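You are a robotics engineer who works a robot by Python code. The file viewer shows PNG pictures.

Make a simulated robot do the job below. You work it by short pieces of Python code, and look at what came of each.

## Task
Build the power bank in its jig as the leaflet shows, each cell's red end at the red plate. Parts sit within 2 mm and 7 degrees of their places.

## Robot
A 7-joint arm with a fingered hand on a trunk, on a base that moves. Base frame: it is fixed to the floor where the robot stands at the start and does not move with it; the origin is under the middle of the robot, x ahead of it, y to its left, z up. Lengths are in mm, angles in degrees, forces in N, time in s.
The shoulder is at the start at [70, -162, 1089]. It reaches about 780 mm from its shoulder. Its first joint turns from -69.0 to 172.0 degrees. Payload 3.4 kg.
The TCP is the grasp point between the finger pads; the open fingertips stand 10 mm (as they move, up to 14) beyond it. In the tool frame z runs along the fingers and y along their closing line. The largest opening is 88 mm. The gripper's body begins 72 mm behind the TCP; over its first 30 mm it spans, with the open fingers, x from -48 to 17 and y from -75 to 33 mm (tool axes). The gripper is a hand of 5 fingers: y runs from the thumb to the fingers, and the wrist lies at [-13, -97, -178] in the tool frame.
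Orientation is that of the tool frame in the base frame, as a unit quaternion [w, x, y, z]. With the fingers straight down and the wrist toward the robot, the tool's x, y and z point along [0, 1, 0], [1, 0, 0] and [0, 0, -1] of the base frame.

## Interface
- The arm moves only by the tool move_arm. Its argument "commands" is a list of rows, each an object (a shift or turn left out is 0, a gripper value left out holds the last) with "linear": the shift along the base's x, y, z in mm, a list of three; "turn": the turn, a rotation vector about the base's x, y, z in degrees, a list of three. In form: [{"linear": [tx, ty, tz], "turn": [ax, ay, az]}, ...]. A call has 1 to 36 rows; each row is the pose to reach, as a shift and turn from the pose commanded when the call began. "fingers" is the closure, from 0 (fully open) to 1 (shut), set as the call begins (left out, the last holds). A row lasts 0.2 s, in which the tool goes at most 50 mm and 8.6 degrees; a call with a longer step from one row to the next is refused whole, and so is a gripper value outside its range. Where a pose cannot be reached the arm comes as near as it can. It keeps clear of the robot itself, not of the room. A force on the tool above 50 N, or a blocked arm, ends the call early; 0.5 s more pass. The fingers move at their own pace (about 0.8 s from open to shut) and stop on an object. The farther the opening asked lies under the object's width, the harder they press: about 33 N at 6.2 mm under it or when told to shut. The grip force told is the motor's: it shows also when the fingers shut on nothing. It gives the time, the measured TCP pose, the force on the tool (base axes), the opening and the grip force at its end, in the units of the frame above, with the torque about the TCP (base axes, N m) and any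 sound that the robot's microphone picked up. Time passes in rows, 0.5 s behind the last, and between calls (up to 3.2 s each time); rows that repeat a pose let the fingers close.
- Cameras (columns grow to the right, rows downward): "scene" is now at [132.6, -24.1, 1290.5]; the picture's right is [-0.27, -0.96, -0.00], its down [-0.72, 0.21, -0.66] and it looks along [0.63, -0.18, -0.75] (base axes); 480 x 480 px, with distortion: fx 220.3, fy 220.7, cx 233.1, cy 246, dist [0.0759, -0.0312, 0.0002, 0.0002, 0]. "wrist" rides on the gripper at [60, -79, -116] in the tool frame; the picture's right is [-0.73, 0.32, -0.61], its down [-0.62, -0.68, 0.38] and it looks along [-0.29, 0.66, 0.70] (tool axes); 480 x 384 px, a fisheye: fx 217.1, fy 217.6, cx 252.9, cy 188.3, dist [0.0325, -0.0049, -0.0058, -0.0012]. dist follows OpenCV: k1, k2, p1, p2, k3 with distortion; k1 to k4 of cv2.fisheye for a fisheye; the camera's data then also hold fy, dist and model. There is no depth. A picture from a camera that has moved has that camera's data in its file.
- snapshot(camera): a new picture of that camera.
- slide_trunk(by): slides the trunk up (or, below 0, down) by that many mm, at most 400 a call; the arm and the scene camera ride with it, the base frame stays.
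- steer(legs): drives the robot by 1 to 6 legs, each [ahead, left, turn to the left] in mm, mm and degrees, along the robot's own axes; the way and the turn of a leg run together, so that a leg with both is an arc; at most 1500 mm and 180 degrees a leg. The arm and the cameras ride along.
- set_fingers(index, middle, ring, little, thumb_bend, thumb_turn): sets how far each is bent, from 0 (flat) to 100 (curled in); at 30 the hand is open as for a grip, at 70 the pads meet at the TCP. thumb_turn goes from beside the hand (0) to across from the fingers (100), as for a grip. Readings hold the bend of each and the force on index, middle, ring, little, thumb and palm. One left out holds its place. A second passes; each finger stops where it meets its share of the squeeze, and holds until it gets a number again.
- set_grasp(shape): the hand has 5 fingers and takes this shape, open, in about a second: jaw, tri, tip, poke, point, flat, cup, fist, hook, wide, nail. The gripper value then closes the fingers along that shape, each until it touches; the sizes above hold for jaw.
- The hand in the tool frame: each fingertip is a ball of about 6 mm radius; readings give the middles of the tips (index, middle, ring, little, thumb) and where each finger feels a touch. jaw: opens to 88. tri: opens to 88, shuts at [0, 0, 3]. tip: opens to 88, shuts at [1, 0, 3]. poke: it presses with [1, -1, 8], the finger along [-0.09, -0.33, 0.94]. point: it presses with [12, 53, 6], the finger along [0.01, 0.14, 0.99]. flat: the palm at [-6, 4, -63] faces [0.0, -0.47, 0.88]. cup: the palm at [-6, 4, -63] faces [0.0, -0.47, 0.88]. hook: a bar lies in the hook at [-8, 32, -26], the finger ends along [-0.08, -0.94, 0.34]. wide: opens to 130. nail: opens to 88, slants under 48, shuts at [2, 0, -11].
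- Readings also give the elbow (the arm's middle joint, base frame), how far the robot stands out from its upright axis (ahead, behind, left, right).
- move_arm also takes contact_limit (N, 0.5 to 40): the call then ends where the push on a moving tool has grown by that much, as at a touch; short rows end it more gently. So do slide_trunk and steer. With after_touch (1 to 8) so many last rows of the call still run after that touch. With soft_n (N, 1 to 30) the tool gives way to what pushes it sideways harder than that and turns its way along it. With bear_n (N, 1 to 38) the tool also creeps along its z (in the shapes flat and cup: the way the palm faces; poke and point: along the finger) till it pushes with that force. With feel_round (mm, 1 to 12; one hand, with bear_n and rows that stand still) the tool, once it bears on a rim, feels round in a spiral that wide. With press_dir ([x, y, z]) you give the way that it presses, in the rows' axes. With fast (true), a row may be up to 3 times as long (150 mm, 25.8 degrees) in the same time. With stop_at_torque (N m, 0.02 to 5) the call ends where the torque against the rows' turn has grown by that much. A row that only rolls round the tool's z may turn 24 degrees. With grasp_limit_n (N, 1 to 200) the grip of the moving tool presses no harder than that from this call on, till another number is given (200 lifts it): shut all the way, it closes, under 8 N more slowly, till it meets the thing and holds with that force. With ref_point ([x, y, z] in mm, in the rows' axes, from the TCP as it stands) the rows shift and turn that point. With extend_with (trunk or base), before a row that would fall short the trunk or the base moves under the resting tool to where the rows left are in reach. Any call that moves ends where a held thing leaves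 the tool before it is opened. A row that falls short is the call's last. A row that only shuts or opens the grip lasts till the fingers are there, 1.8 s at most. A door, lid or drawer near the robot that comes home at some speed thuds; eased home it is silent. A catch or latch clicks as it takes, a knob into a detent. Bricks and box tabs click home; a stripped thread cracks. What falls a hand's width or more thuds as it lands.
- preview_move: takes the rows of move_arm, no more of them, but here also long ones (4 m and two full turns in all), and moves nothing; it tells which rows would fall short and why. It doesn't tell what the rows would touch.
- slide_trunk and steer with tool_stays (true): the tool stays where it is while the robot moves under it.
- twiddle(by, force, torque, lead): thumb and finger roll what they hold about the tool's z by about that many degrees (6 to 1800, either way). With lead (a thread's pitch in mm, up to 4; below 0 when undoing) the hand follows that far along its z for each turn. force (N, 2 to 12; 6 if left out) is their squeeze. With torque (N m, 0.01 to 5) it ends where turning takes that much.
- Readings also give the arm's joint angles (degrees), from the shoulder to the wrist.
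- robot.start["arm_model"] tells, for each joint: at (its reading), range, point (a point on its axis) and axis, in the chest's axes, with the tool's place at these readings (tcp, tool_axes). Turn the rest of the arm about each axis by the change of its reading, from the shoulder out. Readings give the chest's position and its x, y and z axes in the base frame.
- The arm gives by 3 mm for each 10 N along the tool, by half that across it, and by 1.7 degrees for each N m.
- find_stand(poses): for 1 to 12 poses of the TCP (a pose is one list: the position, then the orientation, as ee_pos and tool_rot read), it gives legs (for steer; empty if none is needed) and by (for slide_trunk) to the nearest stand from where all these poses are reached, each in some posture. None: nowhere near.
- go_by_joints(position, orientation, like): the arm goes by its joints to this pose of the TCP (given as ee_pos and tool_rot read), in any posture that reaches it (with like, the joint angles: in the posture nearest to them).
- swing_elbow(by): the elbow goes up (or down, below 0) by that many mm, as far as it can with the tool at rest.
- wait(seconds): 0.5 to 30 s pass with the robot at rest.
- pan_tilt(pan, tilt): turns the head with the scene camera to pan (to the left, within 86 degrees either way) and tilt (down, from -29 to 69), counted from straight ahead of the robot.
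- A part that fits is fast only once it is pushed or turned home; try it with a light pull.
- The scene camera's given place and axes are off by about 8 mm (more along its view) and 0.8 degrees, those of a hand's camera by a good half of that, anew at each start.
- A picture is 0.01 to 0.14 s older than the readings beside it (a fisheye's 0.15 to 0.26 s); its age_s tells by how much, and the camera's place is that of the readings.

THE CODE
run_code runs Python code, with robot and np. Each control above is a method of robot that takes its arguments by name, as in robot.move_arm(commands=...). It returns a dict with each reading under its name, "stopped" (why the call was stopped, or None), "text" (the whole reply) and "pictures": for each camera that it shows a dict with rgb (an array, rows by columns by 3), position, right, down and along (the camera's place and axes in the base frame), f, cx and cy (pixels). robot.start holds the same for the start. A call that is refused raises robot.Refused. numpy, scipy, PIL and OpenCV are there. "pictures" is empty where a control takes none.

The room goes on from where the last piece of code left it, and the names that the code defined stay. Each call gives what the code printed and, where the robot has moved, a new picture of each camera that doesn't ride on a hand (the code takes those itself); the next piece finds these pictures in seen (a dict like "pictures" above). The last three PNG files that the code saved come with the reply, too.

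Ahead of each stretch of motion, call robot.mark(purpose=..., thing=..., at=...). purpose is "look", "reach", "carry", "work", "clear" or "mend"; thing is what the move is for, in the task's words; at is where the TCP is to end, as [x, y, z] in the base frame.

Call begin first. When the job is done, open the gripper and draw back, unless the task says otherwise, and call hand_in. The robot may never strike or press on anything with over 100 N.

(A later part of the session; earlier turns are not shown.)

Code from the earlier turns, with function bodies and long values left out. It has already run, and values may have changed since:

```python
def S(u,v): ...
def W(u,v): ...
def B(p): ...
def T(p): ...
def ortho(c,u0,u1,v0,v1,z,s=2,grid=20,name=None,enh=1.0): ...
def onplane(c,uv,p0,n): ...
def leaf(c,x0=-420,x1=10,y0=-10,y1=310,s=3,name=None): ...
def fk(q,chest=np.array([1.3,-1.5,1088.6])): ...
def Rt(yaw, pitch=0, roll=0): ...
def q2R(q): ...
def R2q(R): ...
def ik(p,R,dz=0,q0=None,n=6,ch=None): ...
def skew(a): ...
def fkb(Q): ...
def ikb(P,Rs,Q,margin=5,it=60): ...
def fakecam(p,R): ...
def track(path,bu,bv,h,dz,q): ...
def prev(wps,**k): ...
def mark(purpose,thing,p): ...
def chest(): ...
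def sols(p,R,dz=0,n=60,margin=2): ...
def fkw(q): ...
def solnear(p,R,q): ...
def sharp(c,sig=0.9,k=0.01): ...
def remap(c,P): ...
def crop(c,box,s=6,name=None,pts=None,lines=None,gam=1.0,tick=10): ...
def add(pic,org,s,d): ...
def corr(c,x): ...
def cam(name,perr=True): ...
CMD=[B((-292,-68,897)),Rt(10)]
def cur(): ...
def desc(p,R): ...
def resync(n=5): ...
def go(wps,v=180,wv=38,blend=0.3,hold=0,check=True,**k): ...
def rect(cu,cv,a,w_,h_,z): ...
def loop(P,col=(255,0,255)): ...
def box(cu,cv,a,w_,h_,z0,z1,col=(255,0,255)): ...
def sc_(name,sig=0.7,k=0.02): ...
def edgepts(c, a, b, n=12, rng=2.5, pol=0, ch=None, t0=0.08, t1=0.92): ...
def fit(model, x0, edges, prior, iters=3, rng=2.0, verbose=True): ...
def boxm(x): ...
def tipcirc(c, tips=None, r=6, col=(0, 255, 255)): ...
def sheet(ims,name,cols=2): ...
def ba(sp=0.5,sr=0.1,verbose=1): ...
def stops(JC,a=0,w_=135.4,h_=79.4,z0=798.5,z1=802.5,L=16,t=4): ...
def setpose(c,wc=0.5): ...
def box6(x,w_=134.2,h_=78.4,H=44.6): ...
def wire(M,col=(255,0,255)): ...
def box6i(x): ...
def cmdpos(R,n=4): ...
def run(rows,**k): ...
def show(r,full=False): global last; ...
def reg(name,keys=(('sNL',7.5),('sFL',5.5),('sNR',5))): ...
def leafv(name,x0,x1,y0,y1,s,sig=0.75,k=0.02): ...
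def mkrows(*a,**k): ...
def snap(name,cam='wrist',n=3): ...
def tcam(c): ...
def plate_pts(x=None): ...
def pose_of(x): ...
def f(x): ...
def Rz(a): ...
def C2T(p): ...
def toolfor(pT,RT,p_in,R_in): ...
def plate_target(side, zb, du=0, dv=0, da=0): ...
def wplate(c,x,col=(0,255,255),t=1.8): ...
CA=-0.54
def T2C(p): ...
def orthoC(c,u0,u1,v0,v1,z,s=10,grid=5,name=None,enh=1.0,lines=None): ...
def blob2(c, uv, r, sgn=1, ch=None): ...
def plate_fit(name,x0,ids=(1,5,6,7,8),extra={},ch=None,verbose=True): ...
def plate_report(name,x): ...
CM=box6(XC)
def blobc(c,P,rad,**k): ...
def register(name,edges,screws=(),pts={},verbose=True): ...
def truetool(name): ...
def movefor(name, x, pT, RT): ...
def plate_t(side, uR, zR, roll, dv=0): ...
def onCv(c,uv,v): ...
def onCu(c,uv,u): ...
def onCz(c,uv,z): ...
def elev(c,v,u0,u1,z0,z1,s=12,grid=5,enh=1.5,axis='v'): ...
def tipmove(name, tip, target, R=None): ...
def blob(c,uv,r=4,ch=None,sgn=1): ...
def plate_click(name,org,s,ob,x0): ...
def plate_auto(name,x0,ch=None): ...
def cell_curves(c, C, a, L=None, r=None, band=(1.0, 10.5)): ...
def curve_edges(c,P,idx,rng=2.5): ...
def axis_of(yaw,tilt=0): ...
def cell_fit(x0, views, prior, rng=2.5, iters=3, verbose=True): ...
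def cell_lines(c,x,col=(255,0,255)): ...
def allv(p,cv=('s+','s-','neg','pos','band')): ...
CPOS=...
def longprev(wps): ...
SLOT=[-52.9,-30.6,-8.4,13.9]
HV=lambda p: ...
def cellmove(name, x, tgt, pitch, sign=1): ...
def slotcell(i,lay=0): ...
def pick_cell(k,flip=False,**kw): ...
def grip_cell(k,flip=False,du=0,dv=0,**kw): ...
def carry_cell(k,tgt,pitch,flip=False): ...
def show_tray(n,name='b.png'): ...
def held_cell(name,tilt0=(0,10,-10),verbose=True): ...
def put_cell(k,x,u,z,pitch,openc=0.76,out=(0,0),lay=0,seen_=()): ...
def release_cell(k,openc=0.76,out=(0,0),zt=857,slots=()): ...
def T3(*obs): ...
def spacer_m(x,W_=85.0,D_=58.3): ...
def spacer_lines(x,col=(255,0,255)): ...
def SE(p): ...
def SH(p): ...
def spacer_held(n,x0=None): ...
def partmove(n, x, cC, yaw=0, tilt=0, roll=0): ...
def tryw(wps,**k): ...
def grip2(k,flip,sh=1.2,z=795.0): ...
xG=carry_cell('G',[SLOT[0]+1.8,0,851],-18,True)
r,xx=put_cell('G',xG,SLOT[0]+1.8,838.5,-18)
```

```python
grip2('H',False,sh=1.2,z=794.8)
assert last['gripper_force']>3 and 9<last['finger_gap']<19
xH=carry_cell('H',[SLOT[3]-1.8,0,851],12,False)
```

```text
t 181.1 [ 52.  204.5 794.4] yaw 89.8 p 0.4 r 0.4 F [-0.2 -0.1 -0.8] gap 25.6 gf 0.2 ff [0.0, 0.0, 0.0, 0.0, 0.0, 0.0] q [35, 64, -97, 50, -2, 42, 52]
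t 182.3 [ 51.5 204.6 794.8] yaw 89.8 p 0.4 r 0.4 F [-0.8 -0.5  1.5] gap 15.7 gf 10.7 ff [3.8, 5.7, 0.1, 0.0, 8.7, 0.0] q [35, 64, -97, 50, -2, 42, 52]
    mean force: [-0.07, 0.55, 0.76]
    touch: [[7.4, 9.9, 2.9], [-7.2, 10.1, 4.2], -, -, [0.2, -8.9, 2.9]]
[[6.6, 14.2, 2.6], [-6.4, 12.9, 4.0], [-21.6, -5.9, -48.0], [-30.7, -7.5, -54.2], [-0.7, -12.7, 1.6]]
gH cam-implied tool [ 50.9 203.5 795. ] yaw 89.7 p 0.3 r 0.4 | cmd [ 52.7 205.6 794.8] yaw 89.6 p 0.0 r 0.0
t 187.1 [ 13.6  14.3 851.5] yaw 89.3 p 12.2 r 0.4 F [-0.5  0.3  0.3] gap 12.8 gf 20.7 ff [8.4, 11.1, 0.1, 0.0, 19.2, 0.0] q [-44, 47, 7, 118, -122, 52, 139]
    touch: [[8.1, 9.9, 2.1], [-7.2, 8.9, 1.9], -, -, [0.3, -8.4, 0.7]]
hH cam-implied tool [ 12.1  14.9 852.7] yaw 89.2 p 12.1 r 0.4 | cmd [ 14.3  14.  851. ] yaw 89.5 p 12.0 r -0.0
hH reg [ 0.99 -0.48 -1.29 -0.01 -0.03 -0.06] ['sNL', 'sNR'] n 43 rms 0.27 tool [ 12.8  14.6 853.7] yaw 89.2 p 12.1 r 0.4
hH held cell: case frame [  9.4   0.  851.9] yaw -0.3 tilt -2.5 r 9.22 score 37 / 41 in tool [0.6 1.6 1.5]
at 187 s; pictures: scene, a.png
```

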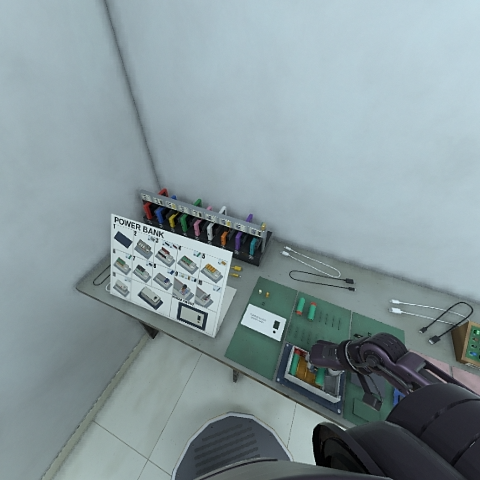

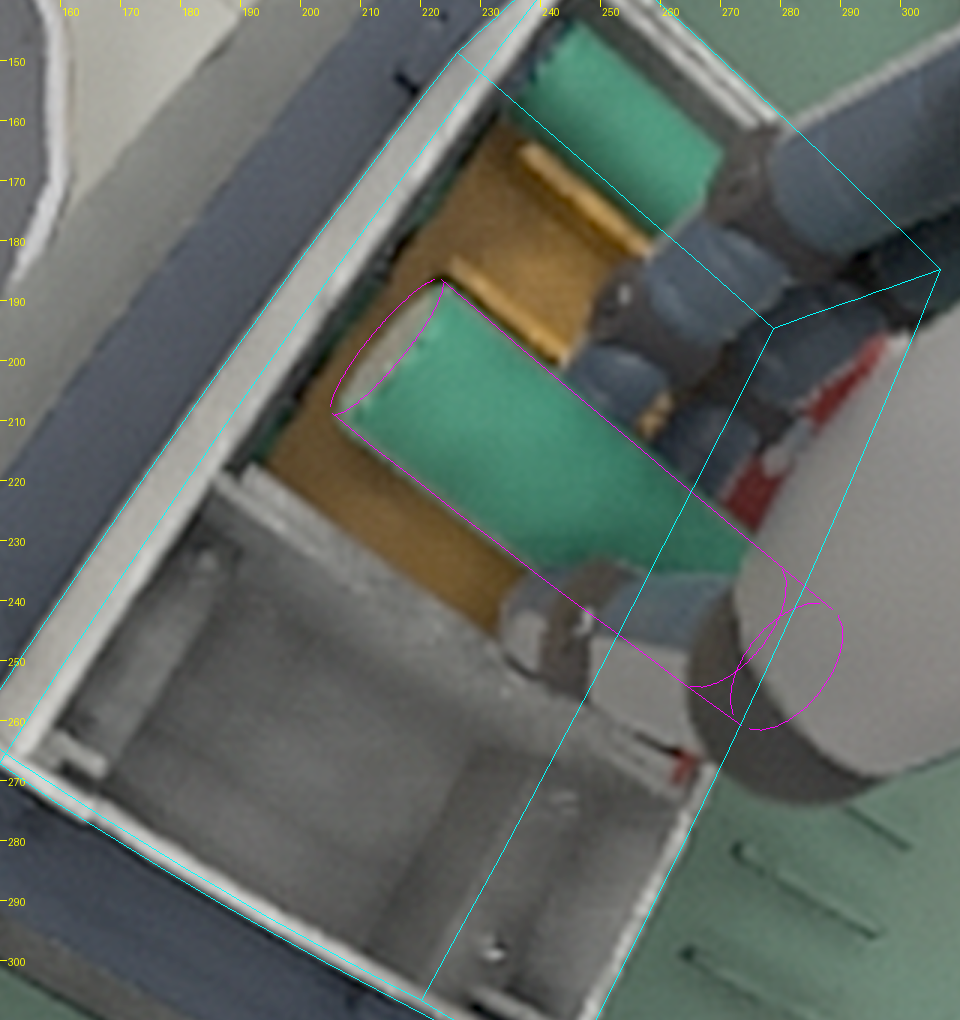

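```python
print('elbow',T(np.array(last['elbow'])).round())
assert last['elbow'][2]>930
r,xx=put_cell('H',xH,SLOT[3]-1.6,838.5,12)
print('elbow',T(np.array(last['elbow'])).round())
crop(sc_('dH'),(150,140,310,310),6,'a.png',lines=cell_lines(cam('dH'),xx)+wire(CM,(0,255,255)),gam=1.4)
```

```text
elbow [ 260. -120. 1151.]
t 188.2 [ 16.5  13.5 838.4] yaw 89.9 p 12.0 r -1.3 F [0.1 1.1 2.8] gap 13.0 gf 21.3 ff [7.3, 12.5, 0.0, 0.0, 22.5, 0.0] q [-43, 46, 6, 116, -125, 50, 137]
    touch: [[8.3, 8.8, 1.8], [-4.3, 9.0, 1.0], -, -, [-0.3, -8.8, 1.8]]
dH cam-implied tool [ 15.3  12.3 838.9] yaw 89.7 p 12.2 r -1.4 | cmd [ 17.1  13.6 837.6] yaw 89.7 p 11.9 r -1.7
dH reg [ 0.54  0.18  0.21  0.07  0.01 -0.16] ['sNL', 'sNR'] n 43 rms 0.34 tool [ 16.   13.6 838.6] yaw 89.6 p 12.1 r -1.3
dH held cell: case frame [ 12.4  -0.2 836.7] yaw -0.5 tilt 1.6 r 9.07 score 36 / 41 in tool [-0.1  1.8  1.5]
elbow [ 261. -128. 1146.]
at 188 s; pictures: scene, a.png
```

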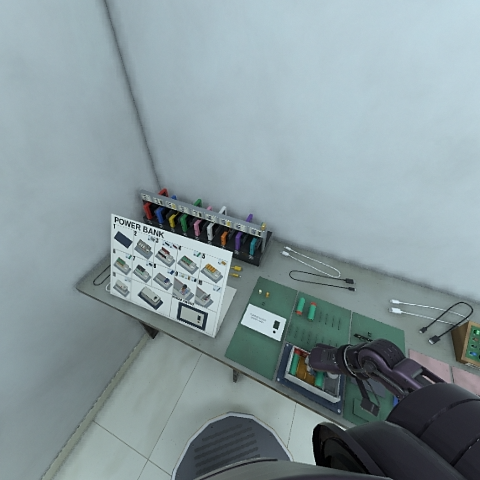

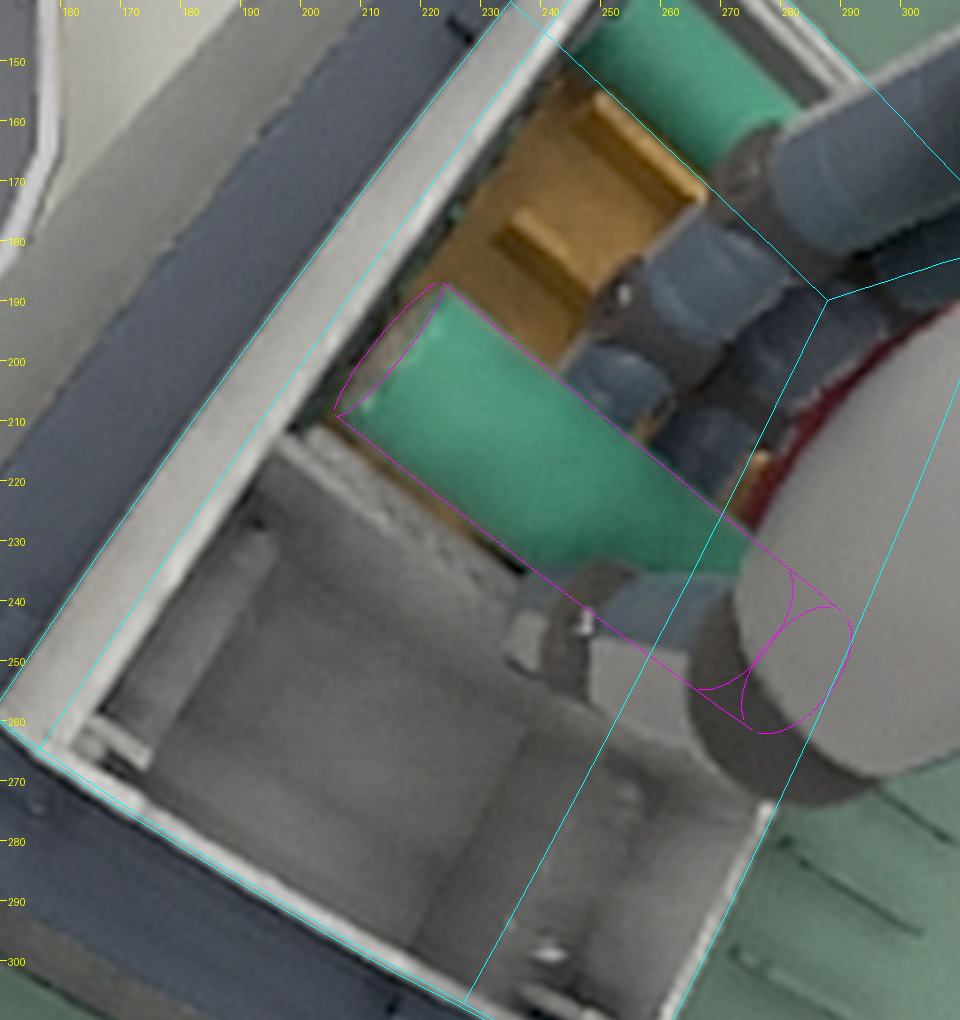

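```python
release_cell('H',out=(0,0),zt=858,slots=[(0,1),(3,1)])
p0=T(CMD[0])
u,v=CPOS['F']
print('F',tryw([((p0[0]*.5+u*.5,p0[1]+45,866),Rt(90,0)),((u,v-8,852),Rt(89.6,-8)),((u+1,v,825),None,110),((u+1,v,795),None,110)],v=180,wv=42,blend=0.3))
u,v=CPOS['E']
print('E',tryw([((p0[0]-10,p0[1]+45,868),Rt(140)),((u,v-12,860),Rt(250,-4)),((u-1,v,825),Rt(269.6,-8),110),((u-1,v,795),None,110)],v=180,wv=42,blend=0.3))
```

```text
t 189.4 [ 17.1  12.6 837.3] yaw 89.9 p 12.2 r -1.4 F [ 0.2  0.4 -0.2] gap 20.8 gf 0.0 ff [0.0, 0.0, 0.1, 0.1, 0.5, 0.0] q [-43, 46, 6, 116, -125, 50, 137]
    mean force: [0.48, 0.24, 1.36]
    touch: [-, -, -, -, [0.6, -12.6, 6.8]]
t 190.3 [ 16.1  13.3 858. ] yaw 89.9 p 12.0 r -1.3 F [-0.7  0.3 -0.6] gap 20.8 gf 0.1 ff [0.0, 0.0, 0.0, 0.1, 0.0, 0.1] q [-46, 47, 9, 120, -124, 52, 139]
oH cam-implied tool [ 16.4  13.3 858.1] yaw 89.9 p 12.2 r -1.3 | cmd [ 17.1  13.6 858. ] yaw 89.7 p 11.9 r -1.7
oH reg [-0.51  0.47  1.01  0.15  0.03 -0.17] ['sNL', 'sNR'] n 43 rms 0.28 tool [ 16.7  13.7 856.7] yaw 89.7 p 12.2 r -1.3
F (10, 'every row is in reach')
E (25, 'every row is in reach')
at 190 s; pictures: scene, a.png
```

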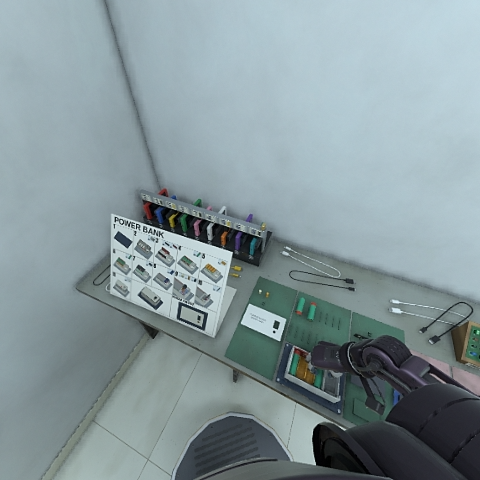

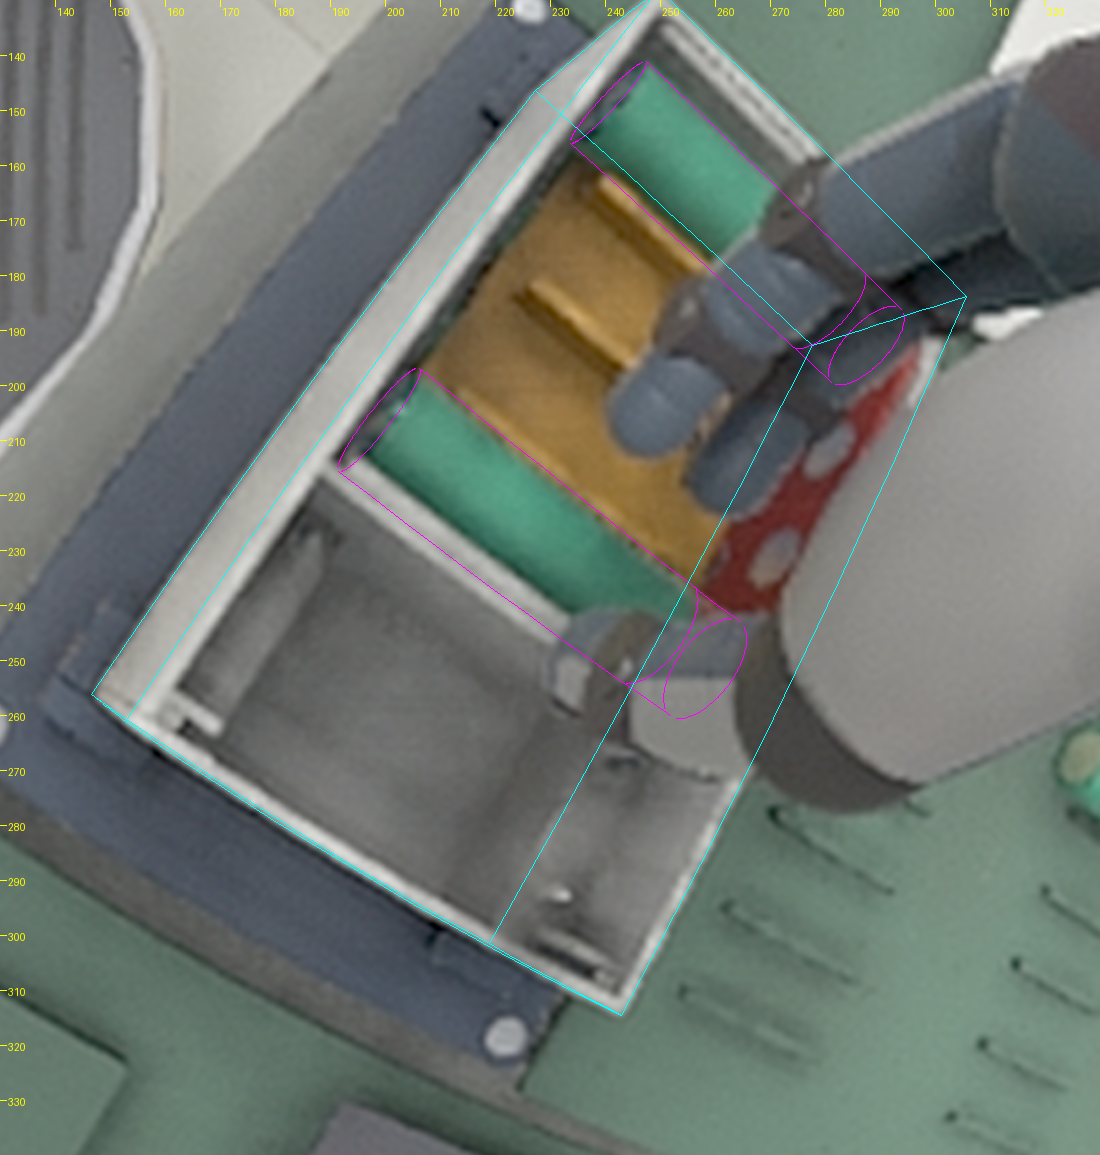

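```python
u,v=CPOS['F']
mark('reach','cell',(u,v,795))
r=go([((p0[0]*.5+u*.5,p0[1]+45,866),Rt(90,2)),((u,v-8,852),Rt(89.6,-6.5)),((u+1.2,v,825),None,110)],v=180,wv=42,blend=0.3,fingers=0.72)
snap('pF'); show_tray('pF')
```

```text
t 192.5 [-29.4 207.2 823.7] yaw 89.7 p -6.1 r 0.5 F [ 0.5 -0.2  0.1] gap 24.2 gf 0.0 ff [0.0, 0.1, 0.0, 0.0, 0.0, 0.0] q [1, 45, -3, 62, -84, 61, 91]
pF cam-implied tool [-29.5 206.2 824.7] yaw 89.8 p -6.2 r 0.6 | cmd [-27.4 206.2 825. ] yaw 89.6 p -6.5 r 0.0
at 193 s; pictures: scene, b.png
```

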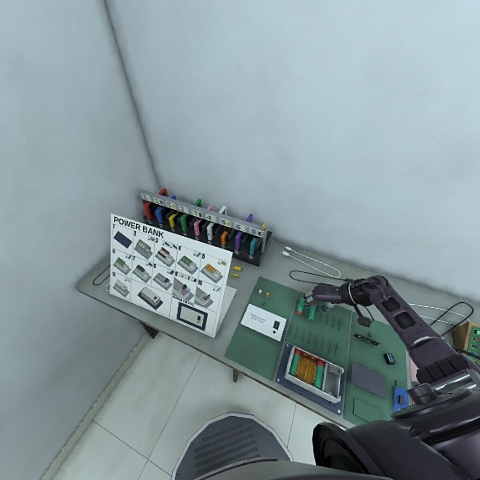

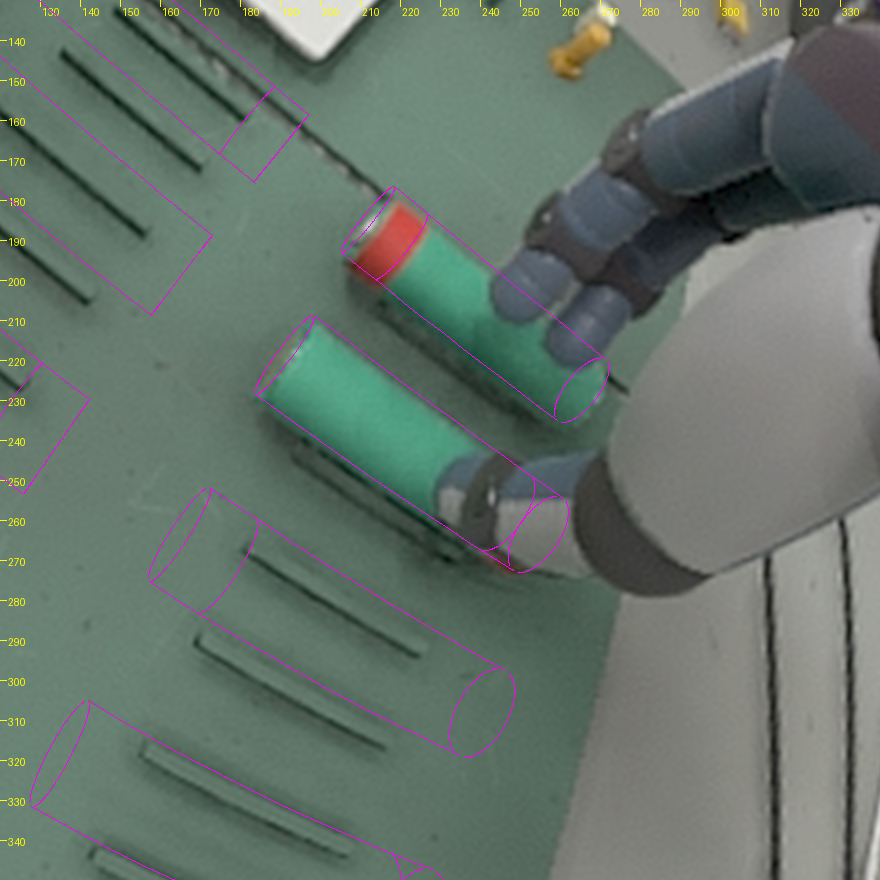

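```python
grip2('F',False,sh=3.0,z=795.3)
assert last['gripper_force']>3 and 9<last['finger_gap']<19
xF=carry_cell('F',[SLOT[1]+0.3,0,850],-14,False)
```

```text
t 193.7 [-26.6 205.6 795.8] yaw 89.6 p -6.1 r 0.4 F [0.1 0.2 0.5] gap 24.4 gf 0.0 ff [0.0, 0.1, 0.0, 0.0, 0.8, 0.0] q [5, 42, -5, 52, -83, 61, 84]
    touch: [-, -, -, -, [3.0, -21.9, 9.4]]
t 194.8 [-26.3 206.3 796. ] yaw 89.7 p -6.0 r 0.3 F [0.  0.2 0.5] gap 12.2 gf 30.1 ff [16.0, 15.0, 0.0, 0.1, 31.5, 0.1] q [5, 42, -5, 52, -83, 61, 84]
    mean force: [0.0, -0.38, 0.44]
    touch: [[6.1, 10.9, 2.8], [-6.8, 10.0, 2.3], -, -, [2.2, -7.2, 1.2]]
[[5.9, 13.2, 2.6], [-7.6, 12.7, 3.1], [-20.7, -6.4, -50.2], [-30.2, -6.8, -55.3], [2.1, -10.8, 2.2]]
gF cam-implied tool [-26.9 206.3 795.8] yaw 89.7 p -6.0 r 0.4 | cmd [-25.6 206.2 795.3] yaw 89.6 p -6.5 r 0.0
t 197.7 [-26.9  14.7 849.6] yaw 89.4 p -13.3 r 0.3 F [ 0.2  0.2 -1.4] gap 12.7 gf 21.9 ff [10.0, 10.1, 0.0, 0.0, 20.0, 0.1] q [-43, 38, 11, 106, -85, 43, 98]
    touch: [[6.6, 8.6, 2.4], [-8.3, 8.8, 1.8], -, -, [-1.6, -8.8, 1.1]]
hF cam-implied tool [-26.6  14.1 849.1] yaw 89.4 p -13.3 r 0.3 | cmd [-28.1  14.4 850. ] yaw 89.5 p -14.0 r 0.0
hF reg [ 0.94 -0.42 -0.62  0.05 -0.05 -0.24] ['sNL', 'sNR'] n 40 rms 0.25 tool [-26.7  14.7 850.5] yaw 89.2 p -13.4 r 0.4
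hF held cell: case frame [-30.4   0.1 848.9] yaw -0.4 tilt 2.0 r 8.91 score 38 / 40 in tool [0.2 1.1 1.9]
at 198 s; pictures: scene, a.png
```

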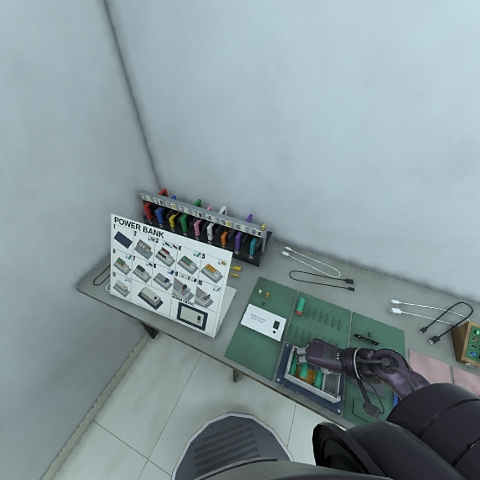

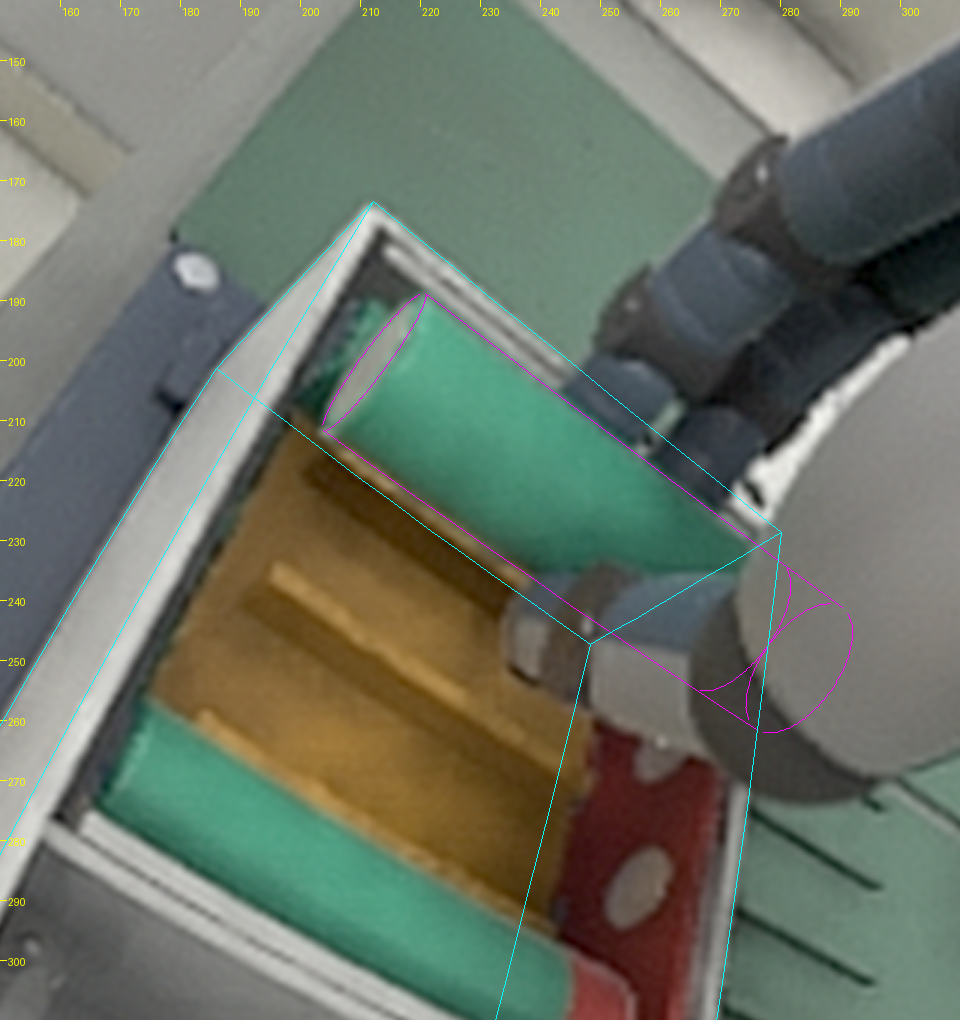

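```python
r,xx=put_cell('F',xF,SLOT[1]+0.3,834.5,-14)
crop(sc_('dF'),(150,140,310,310),6,'a.png',lines=cell_lines(cam('dF'),xx)+wire(CM,(0,255,255)),gam=1.4)
c_=T2C(xx[:3])
if abs(c_[0]-SLOT[1])<2 and c_[2]<839 and abs(xx[3]-CA)<3: release_cell('F',out=(1,0),zt=856,slots=[(0,1),(1,1),(3,1)])
```

```text
t 198.8 [-28.2  13.1 835.3] yaw 89.7 p -14.4 r 1.5 F [-0.5  0.6  1. ] gap 12.7 gf 18.3 ff [9.0, 8.6, 0.1, 0.1, 18.6, 0.0] q [-40, 37, 10, 102, -82, 45, 94]
    touch: [[7.0, 9.1, 2.4], [-7.4, 10.3, 2.0], -, -, [-1.4, -8.1, 2.5]]
dF cam-implied tool [-28.4  13.2 835.1] yaw 89.7 p -14.3 r 1.5 | cmd [-28.1  14.  835.5] yaw 89.8 p -14.7 r 1.4
dF reg [ 0.91 -0.45 -0.92  0.12  0.   -0.26] ['sNL', 'sNR'] n 43 rms 0.56 tool [-27.7  13.4 836.4] yaw 89.5 p -14.3 r 1.7
dF held cell: case frame [-31.5  -0.1 834.8] yaw 1.8 tilt 5.0 r 8.88 score 34 / 38 in tool [-0.9  1.2  1.9]
t 199.6 [-28.   13.2 835.3] yaw 89.8 p -14.3 r 1.4 F [-0.6 -0.6  0.5] gap 19.8 gf 0.1 ff [0.1, 0.4, 0.1, 0.0, 0.0, 0.1] q [-40, 37, 10, 102, -82, 45, 94]
    mean force: [-0.13, -0.17, 0.34]
    touch: [-, [-10.9, 15.9, 9.6], -, -, -]
t 201.3 [-27.9  15.6 856.2] yaw 89.8 p -14.3 r 1.4 F [ 0.4 -0.4  0.8] gap 21.0 gf 0.1 ff [0.0, 0.1, 0.0, 0.1, 0.1, 0.1] q [-43, 39, 12, 106, -82, 44, 98]
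oF cam-implied tool [-27.1  14.8 856.4] yaw 89.7 p -14.2 r 1.5 | cmd [-27.1  14.  856. ] yaw 89.8 p -14.7 r 1.4
oF reg [-0.37  0.08  0.06  0.16  0.01 -0.26] ['sNL', 'sNR'] n 43 rms 0.29 tool [-27.1  15.  855.7] yaw 89.5 p -14.2 r 1.6
at 201 s; pictures: scene, a.png
```

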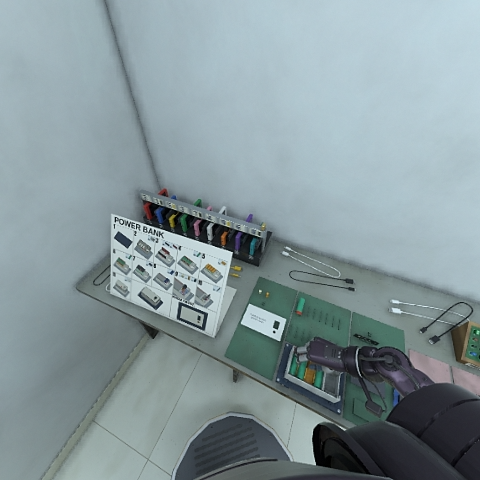

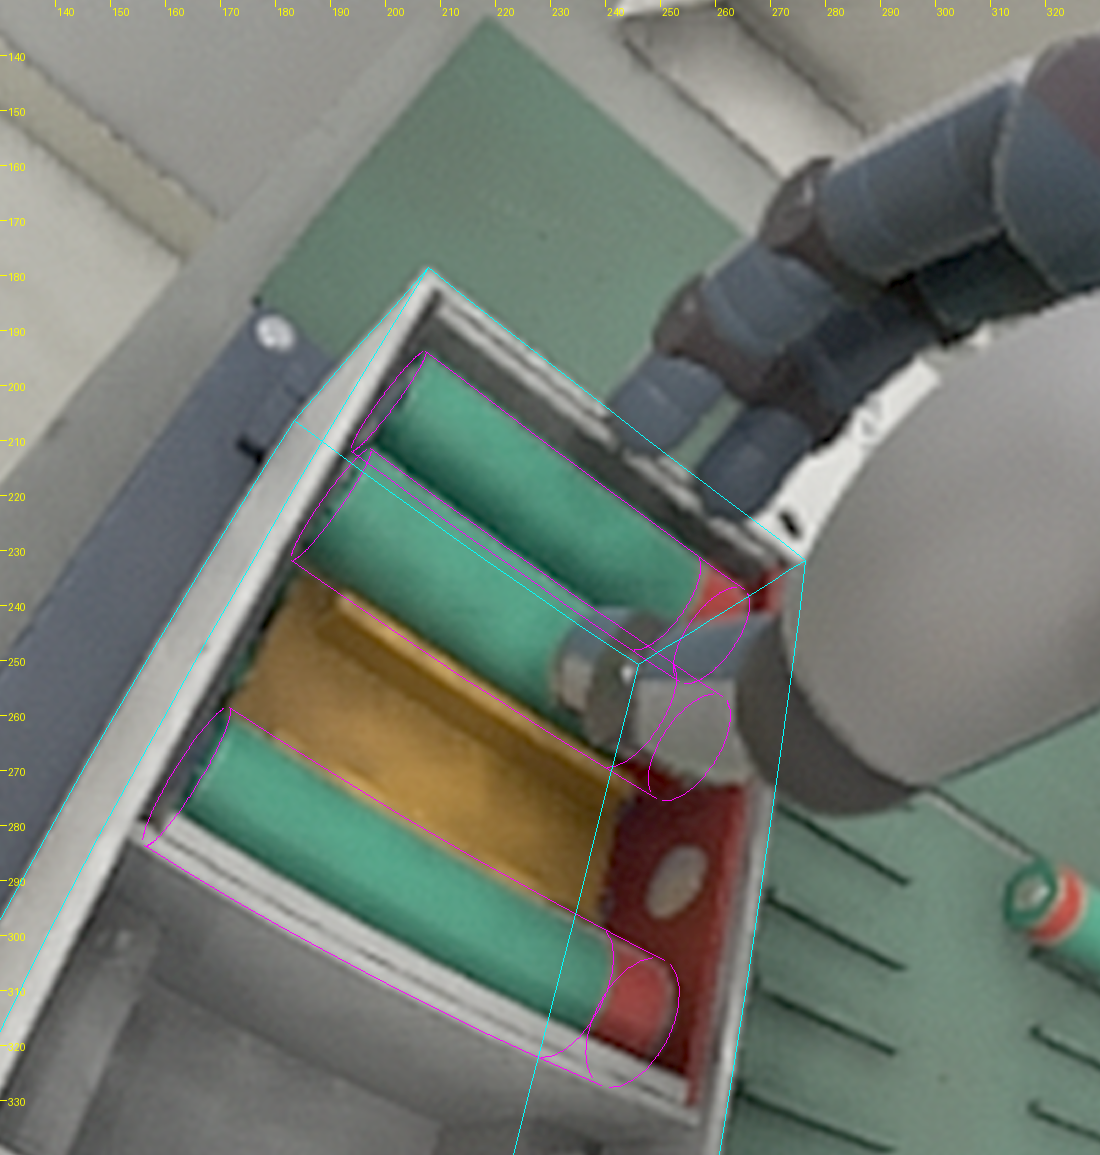

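```python
p0=T(CMD[0]); u,v=CPOS['E']
wps=[((p0[0]-8,p0[1]+45,868),Rt(140,-4)),((u,v-12,860),Rt(250,0)),((u-1,v,825),Rt(269.6,0),110)]
print(tryw(wps,v=180,wv=42,blend=0.3))
mark('reach','cell',(u,v,795))
r=go(wps,v=180,wv=42,blend=0.3,fingers=0.72)
snap('pE'); show_tray('pE')
```

```text
(24, 'every row is in reach')
t 207.4 [-69.9 205.6 824.8] yaw -90.2 p 0.6 r 0.2 F [-0.1  0.6 -0.6] gap 25.2 gf 0.1 ff [0.0, 0.0, 0.0, 0.1, 0.0, 0.0] q [70, 36, -131, 64, -93, 72, -11]
pE cam-implied tool [-69.7 204.1 824.3] yaw -90.2 p 0.5 r 0.2 | cmd [-69.5 206.5 825. ] yaw -90.4 p 0.0 r -0.0
at 207 s; pictures: scene, b.png
```

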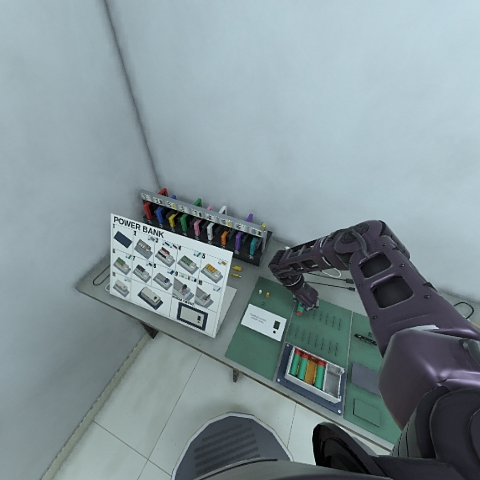

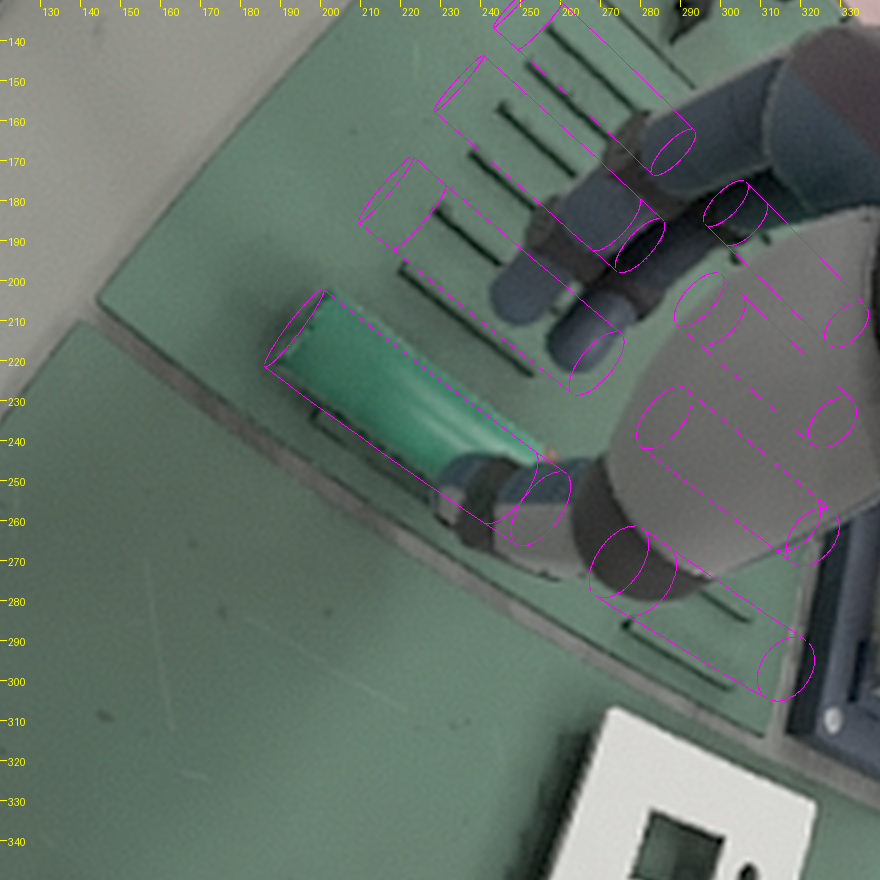

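```python
CPOS['E']=(-68.3,207.3)
grip2('E',True,sh=0.0,z=794.8)
assert last['gripper_force']>3 and 9<last['finger_gap']<19
xE=carry_cell('E',[SLOT[2],0,850],-5,True)
```

```text
t 208.7 [-68.5 207.9 796.1] yaw -90.2 p 0.5 r 0.2 F [-0.2 -0.4 -0.1] gap 25.2 gf 0.2 ff [0.0, 0.0, 0.0, 0.0, 0.0, 0.0] q [65, 32, -130, 55, -92, 69, -15]
t 210.0 [-67.9 207.8 796.5] yaw -90.2 p 0.5 r 0.2 F [0.8 1.4 0. ] gap 11.5 gf 22.3 ff [13.7, 14.4, 0.0, 0.0, 26.5, 0.1] q [65, 32, -130, 55, -92, 69, -15]
    mean force: [-0.38, -0.8, 0.07]
    touch: [[6.1, 10.3, 3.1], [-7.3, 10.5, 4.4], -, -, [0.3, -8.4, 2.0]]
[[6.0, 11.8, 2.7], [-6.6, 12.5, 2.9], [-22.0, -5.8, -50.8], [-31.0, -6.5, -55.3], [-0.2, -12.0, 1.3]]
gE cam-implied tool [-68.4 206.6 796.3] yaw -90.2 p 0.4 r 0.2 | cmd [-68.3 207.3 794.8] yaw -90.4 p 0.0 r -0.0
t 216.3 [ -5.8  14.8 851.3] yaw 89.4 p -4.5 r 0.5 F [-0.6 -0.4 -0.3] gap 12.6 gf 20.1 ff [8.4, 9.2, 0.1, 0.0, 17.4, 0.1] q [-8, 82, -62, 111, 67, 7, -26]
    touch: [[6.1, 8.9, 3.2], [-7.6, 8.5, 3.0], -, -, [0.1, -8.7, 1.4]]
hE cam-implied tool [ -7.1  12.7 850.8] yaw 89.5 p -4.6 r 0.5 | cmd [ -6.2  14.2 850. ] yaw 89.5 p -5.0 r 0.0
hE reg [-0.45  0.63 -0.43  0.12  0.03 -0.17] ['sNL', 'sNR'] n 43 rms 0.24 tool [ -5.3  13.9 850.5] yaw 89.3 p -4.5 r 0.6
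hE held cell: case frame [ -7.6  -0.6 848.4] yaw 0.8 tilt -0.7 r 9.03 score 40 / 40 in tool [0.4 0.1 2.2]
at 216 s; pictures: scene, a.png
```

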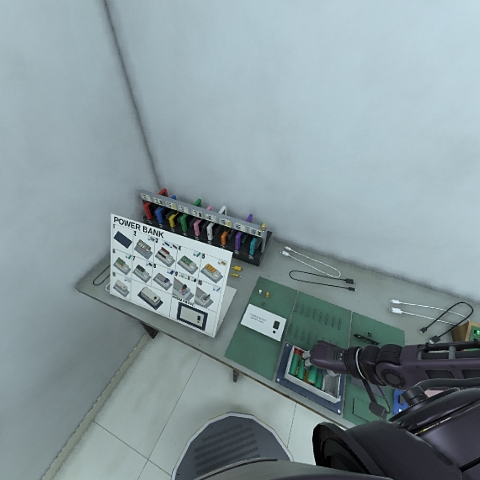

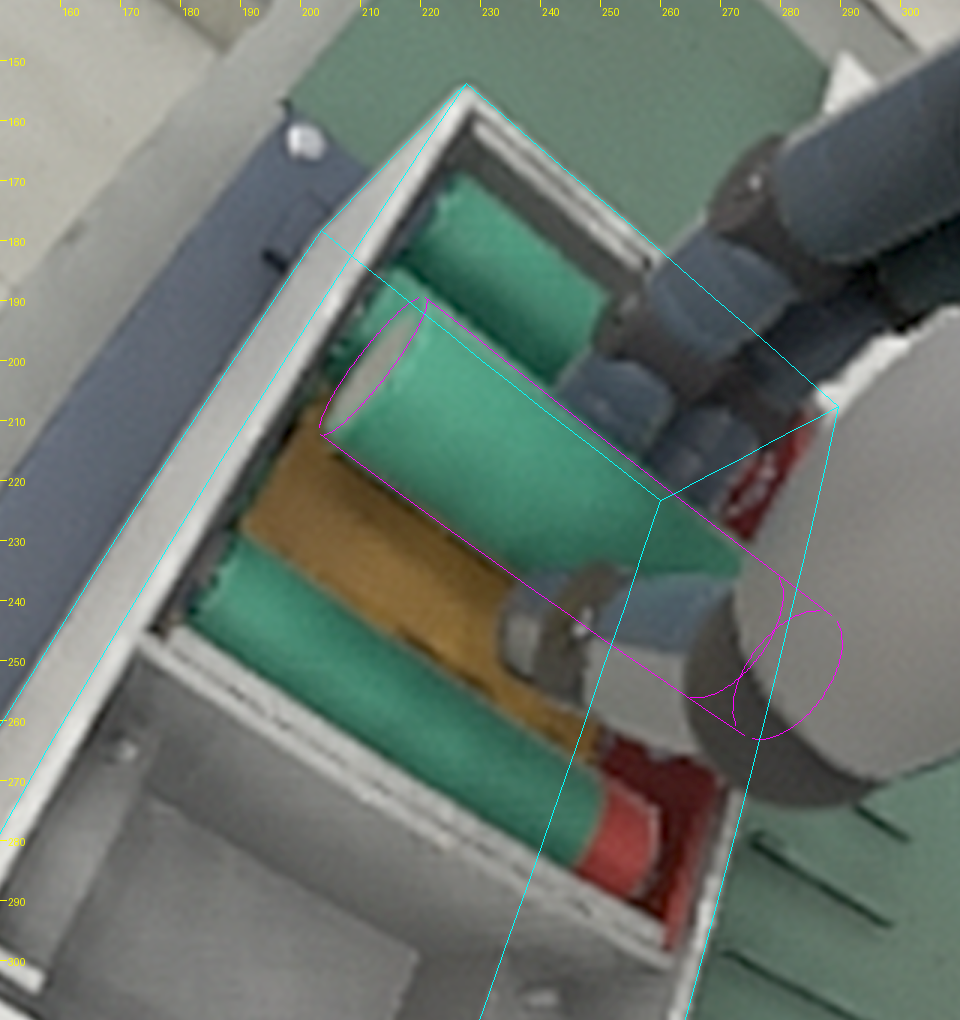

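```python
r,xx=put_cell('E',xE,SLOT[2],837.0,-5)
crop(sc_('dE'),(150,140,310,310),6,'a.png',lines=cell_lines(cam('dE'),xx)+wire(CM,(0,255,255)),gam=1.4)
c_=T2C(xx[:3])
if abs(c_[0]-SLOT[2])<2 and c_[2]<840 and abs(xx[3]-CA)<3: release_cell('E',out=(6,0),zt=860,slots=[(0,1),(1,1),(2,1),(3,1)])
```

```text
t 217.2 [ -6.5  14.3 839.1] yaw 89.0 p -4.7 r -0.0 F [ 0.4  0.4 -0.9] gap 12.6 gf 19.9 ff [8.3, 9.3, 0.0, 0.1, 17.4, 0.1] q [-9, 80, -61, 109, 67, 8, -27]
    touch: [[5.6, 8.5, 3.2], [-6.8, 9.0, 2.9], -, -, [-0.2, -8.6, 1.8]]
dE cam-implied tool [ -8.   14.1 840.6] yaw 88.9 p -4.8 r -0.1 | cmd [ -7.   14.5 838.6] yaw 88.9 p -5.5 r -0.5
dE reg [ 1.1  -0.94 -1.81 -0.   -0.03 -0.22] ['sNL', 'sNR'] n 43 rms 0.24 tool [ -6.8  13.9 841.9] yaw 88.8 p -4.8 r 0.1
dE held cell: case frame [ -9.3   0.1 839.9] yaw -0.6 tilt 3.0 r 8.76 score 38 / 39 in tool [-0.4  0.2  2.1]
t 218.3 [ -6.7  14.7 839.1] yaw 89.0 p -4.7 r -0.0 F [-1.  -1.  -0.1] gap 21.2 gf 0.1 ff [0.1, 0.0, 0.1, 0.0, 0.8, 0.0] q [-9, 80, -61, 109, 66, 8, -26]
    mean force: [-0.07, 0.08, -0.01]
    touch: [-, -, -, -, [2.6, -18.5, 9.1]]
t 219.2 [ -0.3  14.3 860.2] yaw 89.0 p -4.7 r -0.0 F [-0.3 -0.9  0.2] gap 20.7 gf 0.1 ff [0.1, 0.0, 0.0, 0.0, 0.0, 0.0] q [-12, 84, -59, 112, 71, 9, -30]
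oE cam-implied tool [ -1.5  14.4 859.4] yaw 88.8 p -4.9 r -0.0 | cmd [ -1.   14.5 860. ] yaw 88.9 p -5.5 r -0.5
oE reg [-0.26  0.36  0.3   0.09  0.01 -0.09] ['sNL', 'sNR'] n 43 rms 0.22 tool [ -0.6  14.5 859.2] yaw 88.8 p -4.8 r 0.0
at 219 s; pictures: scene, a.png
```

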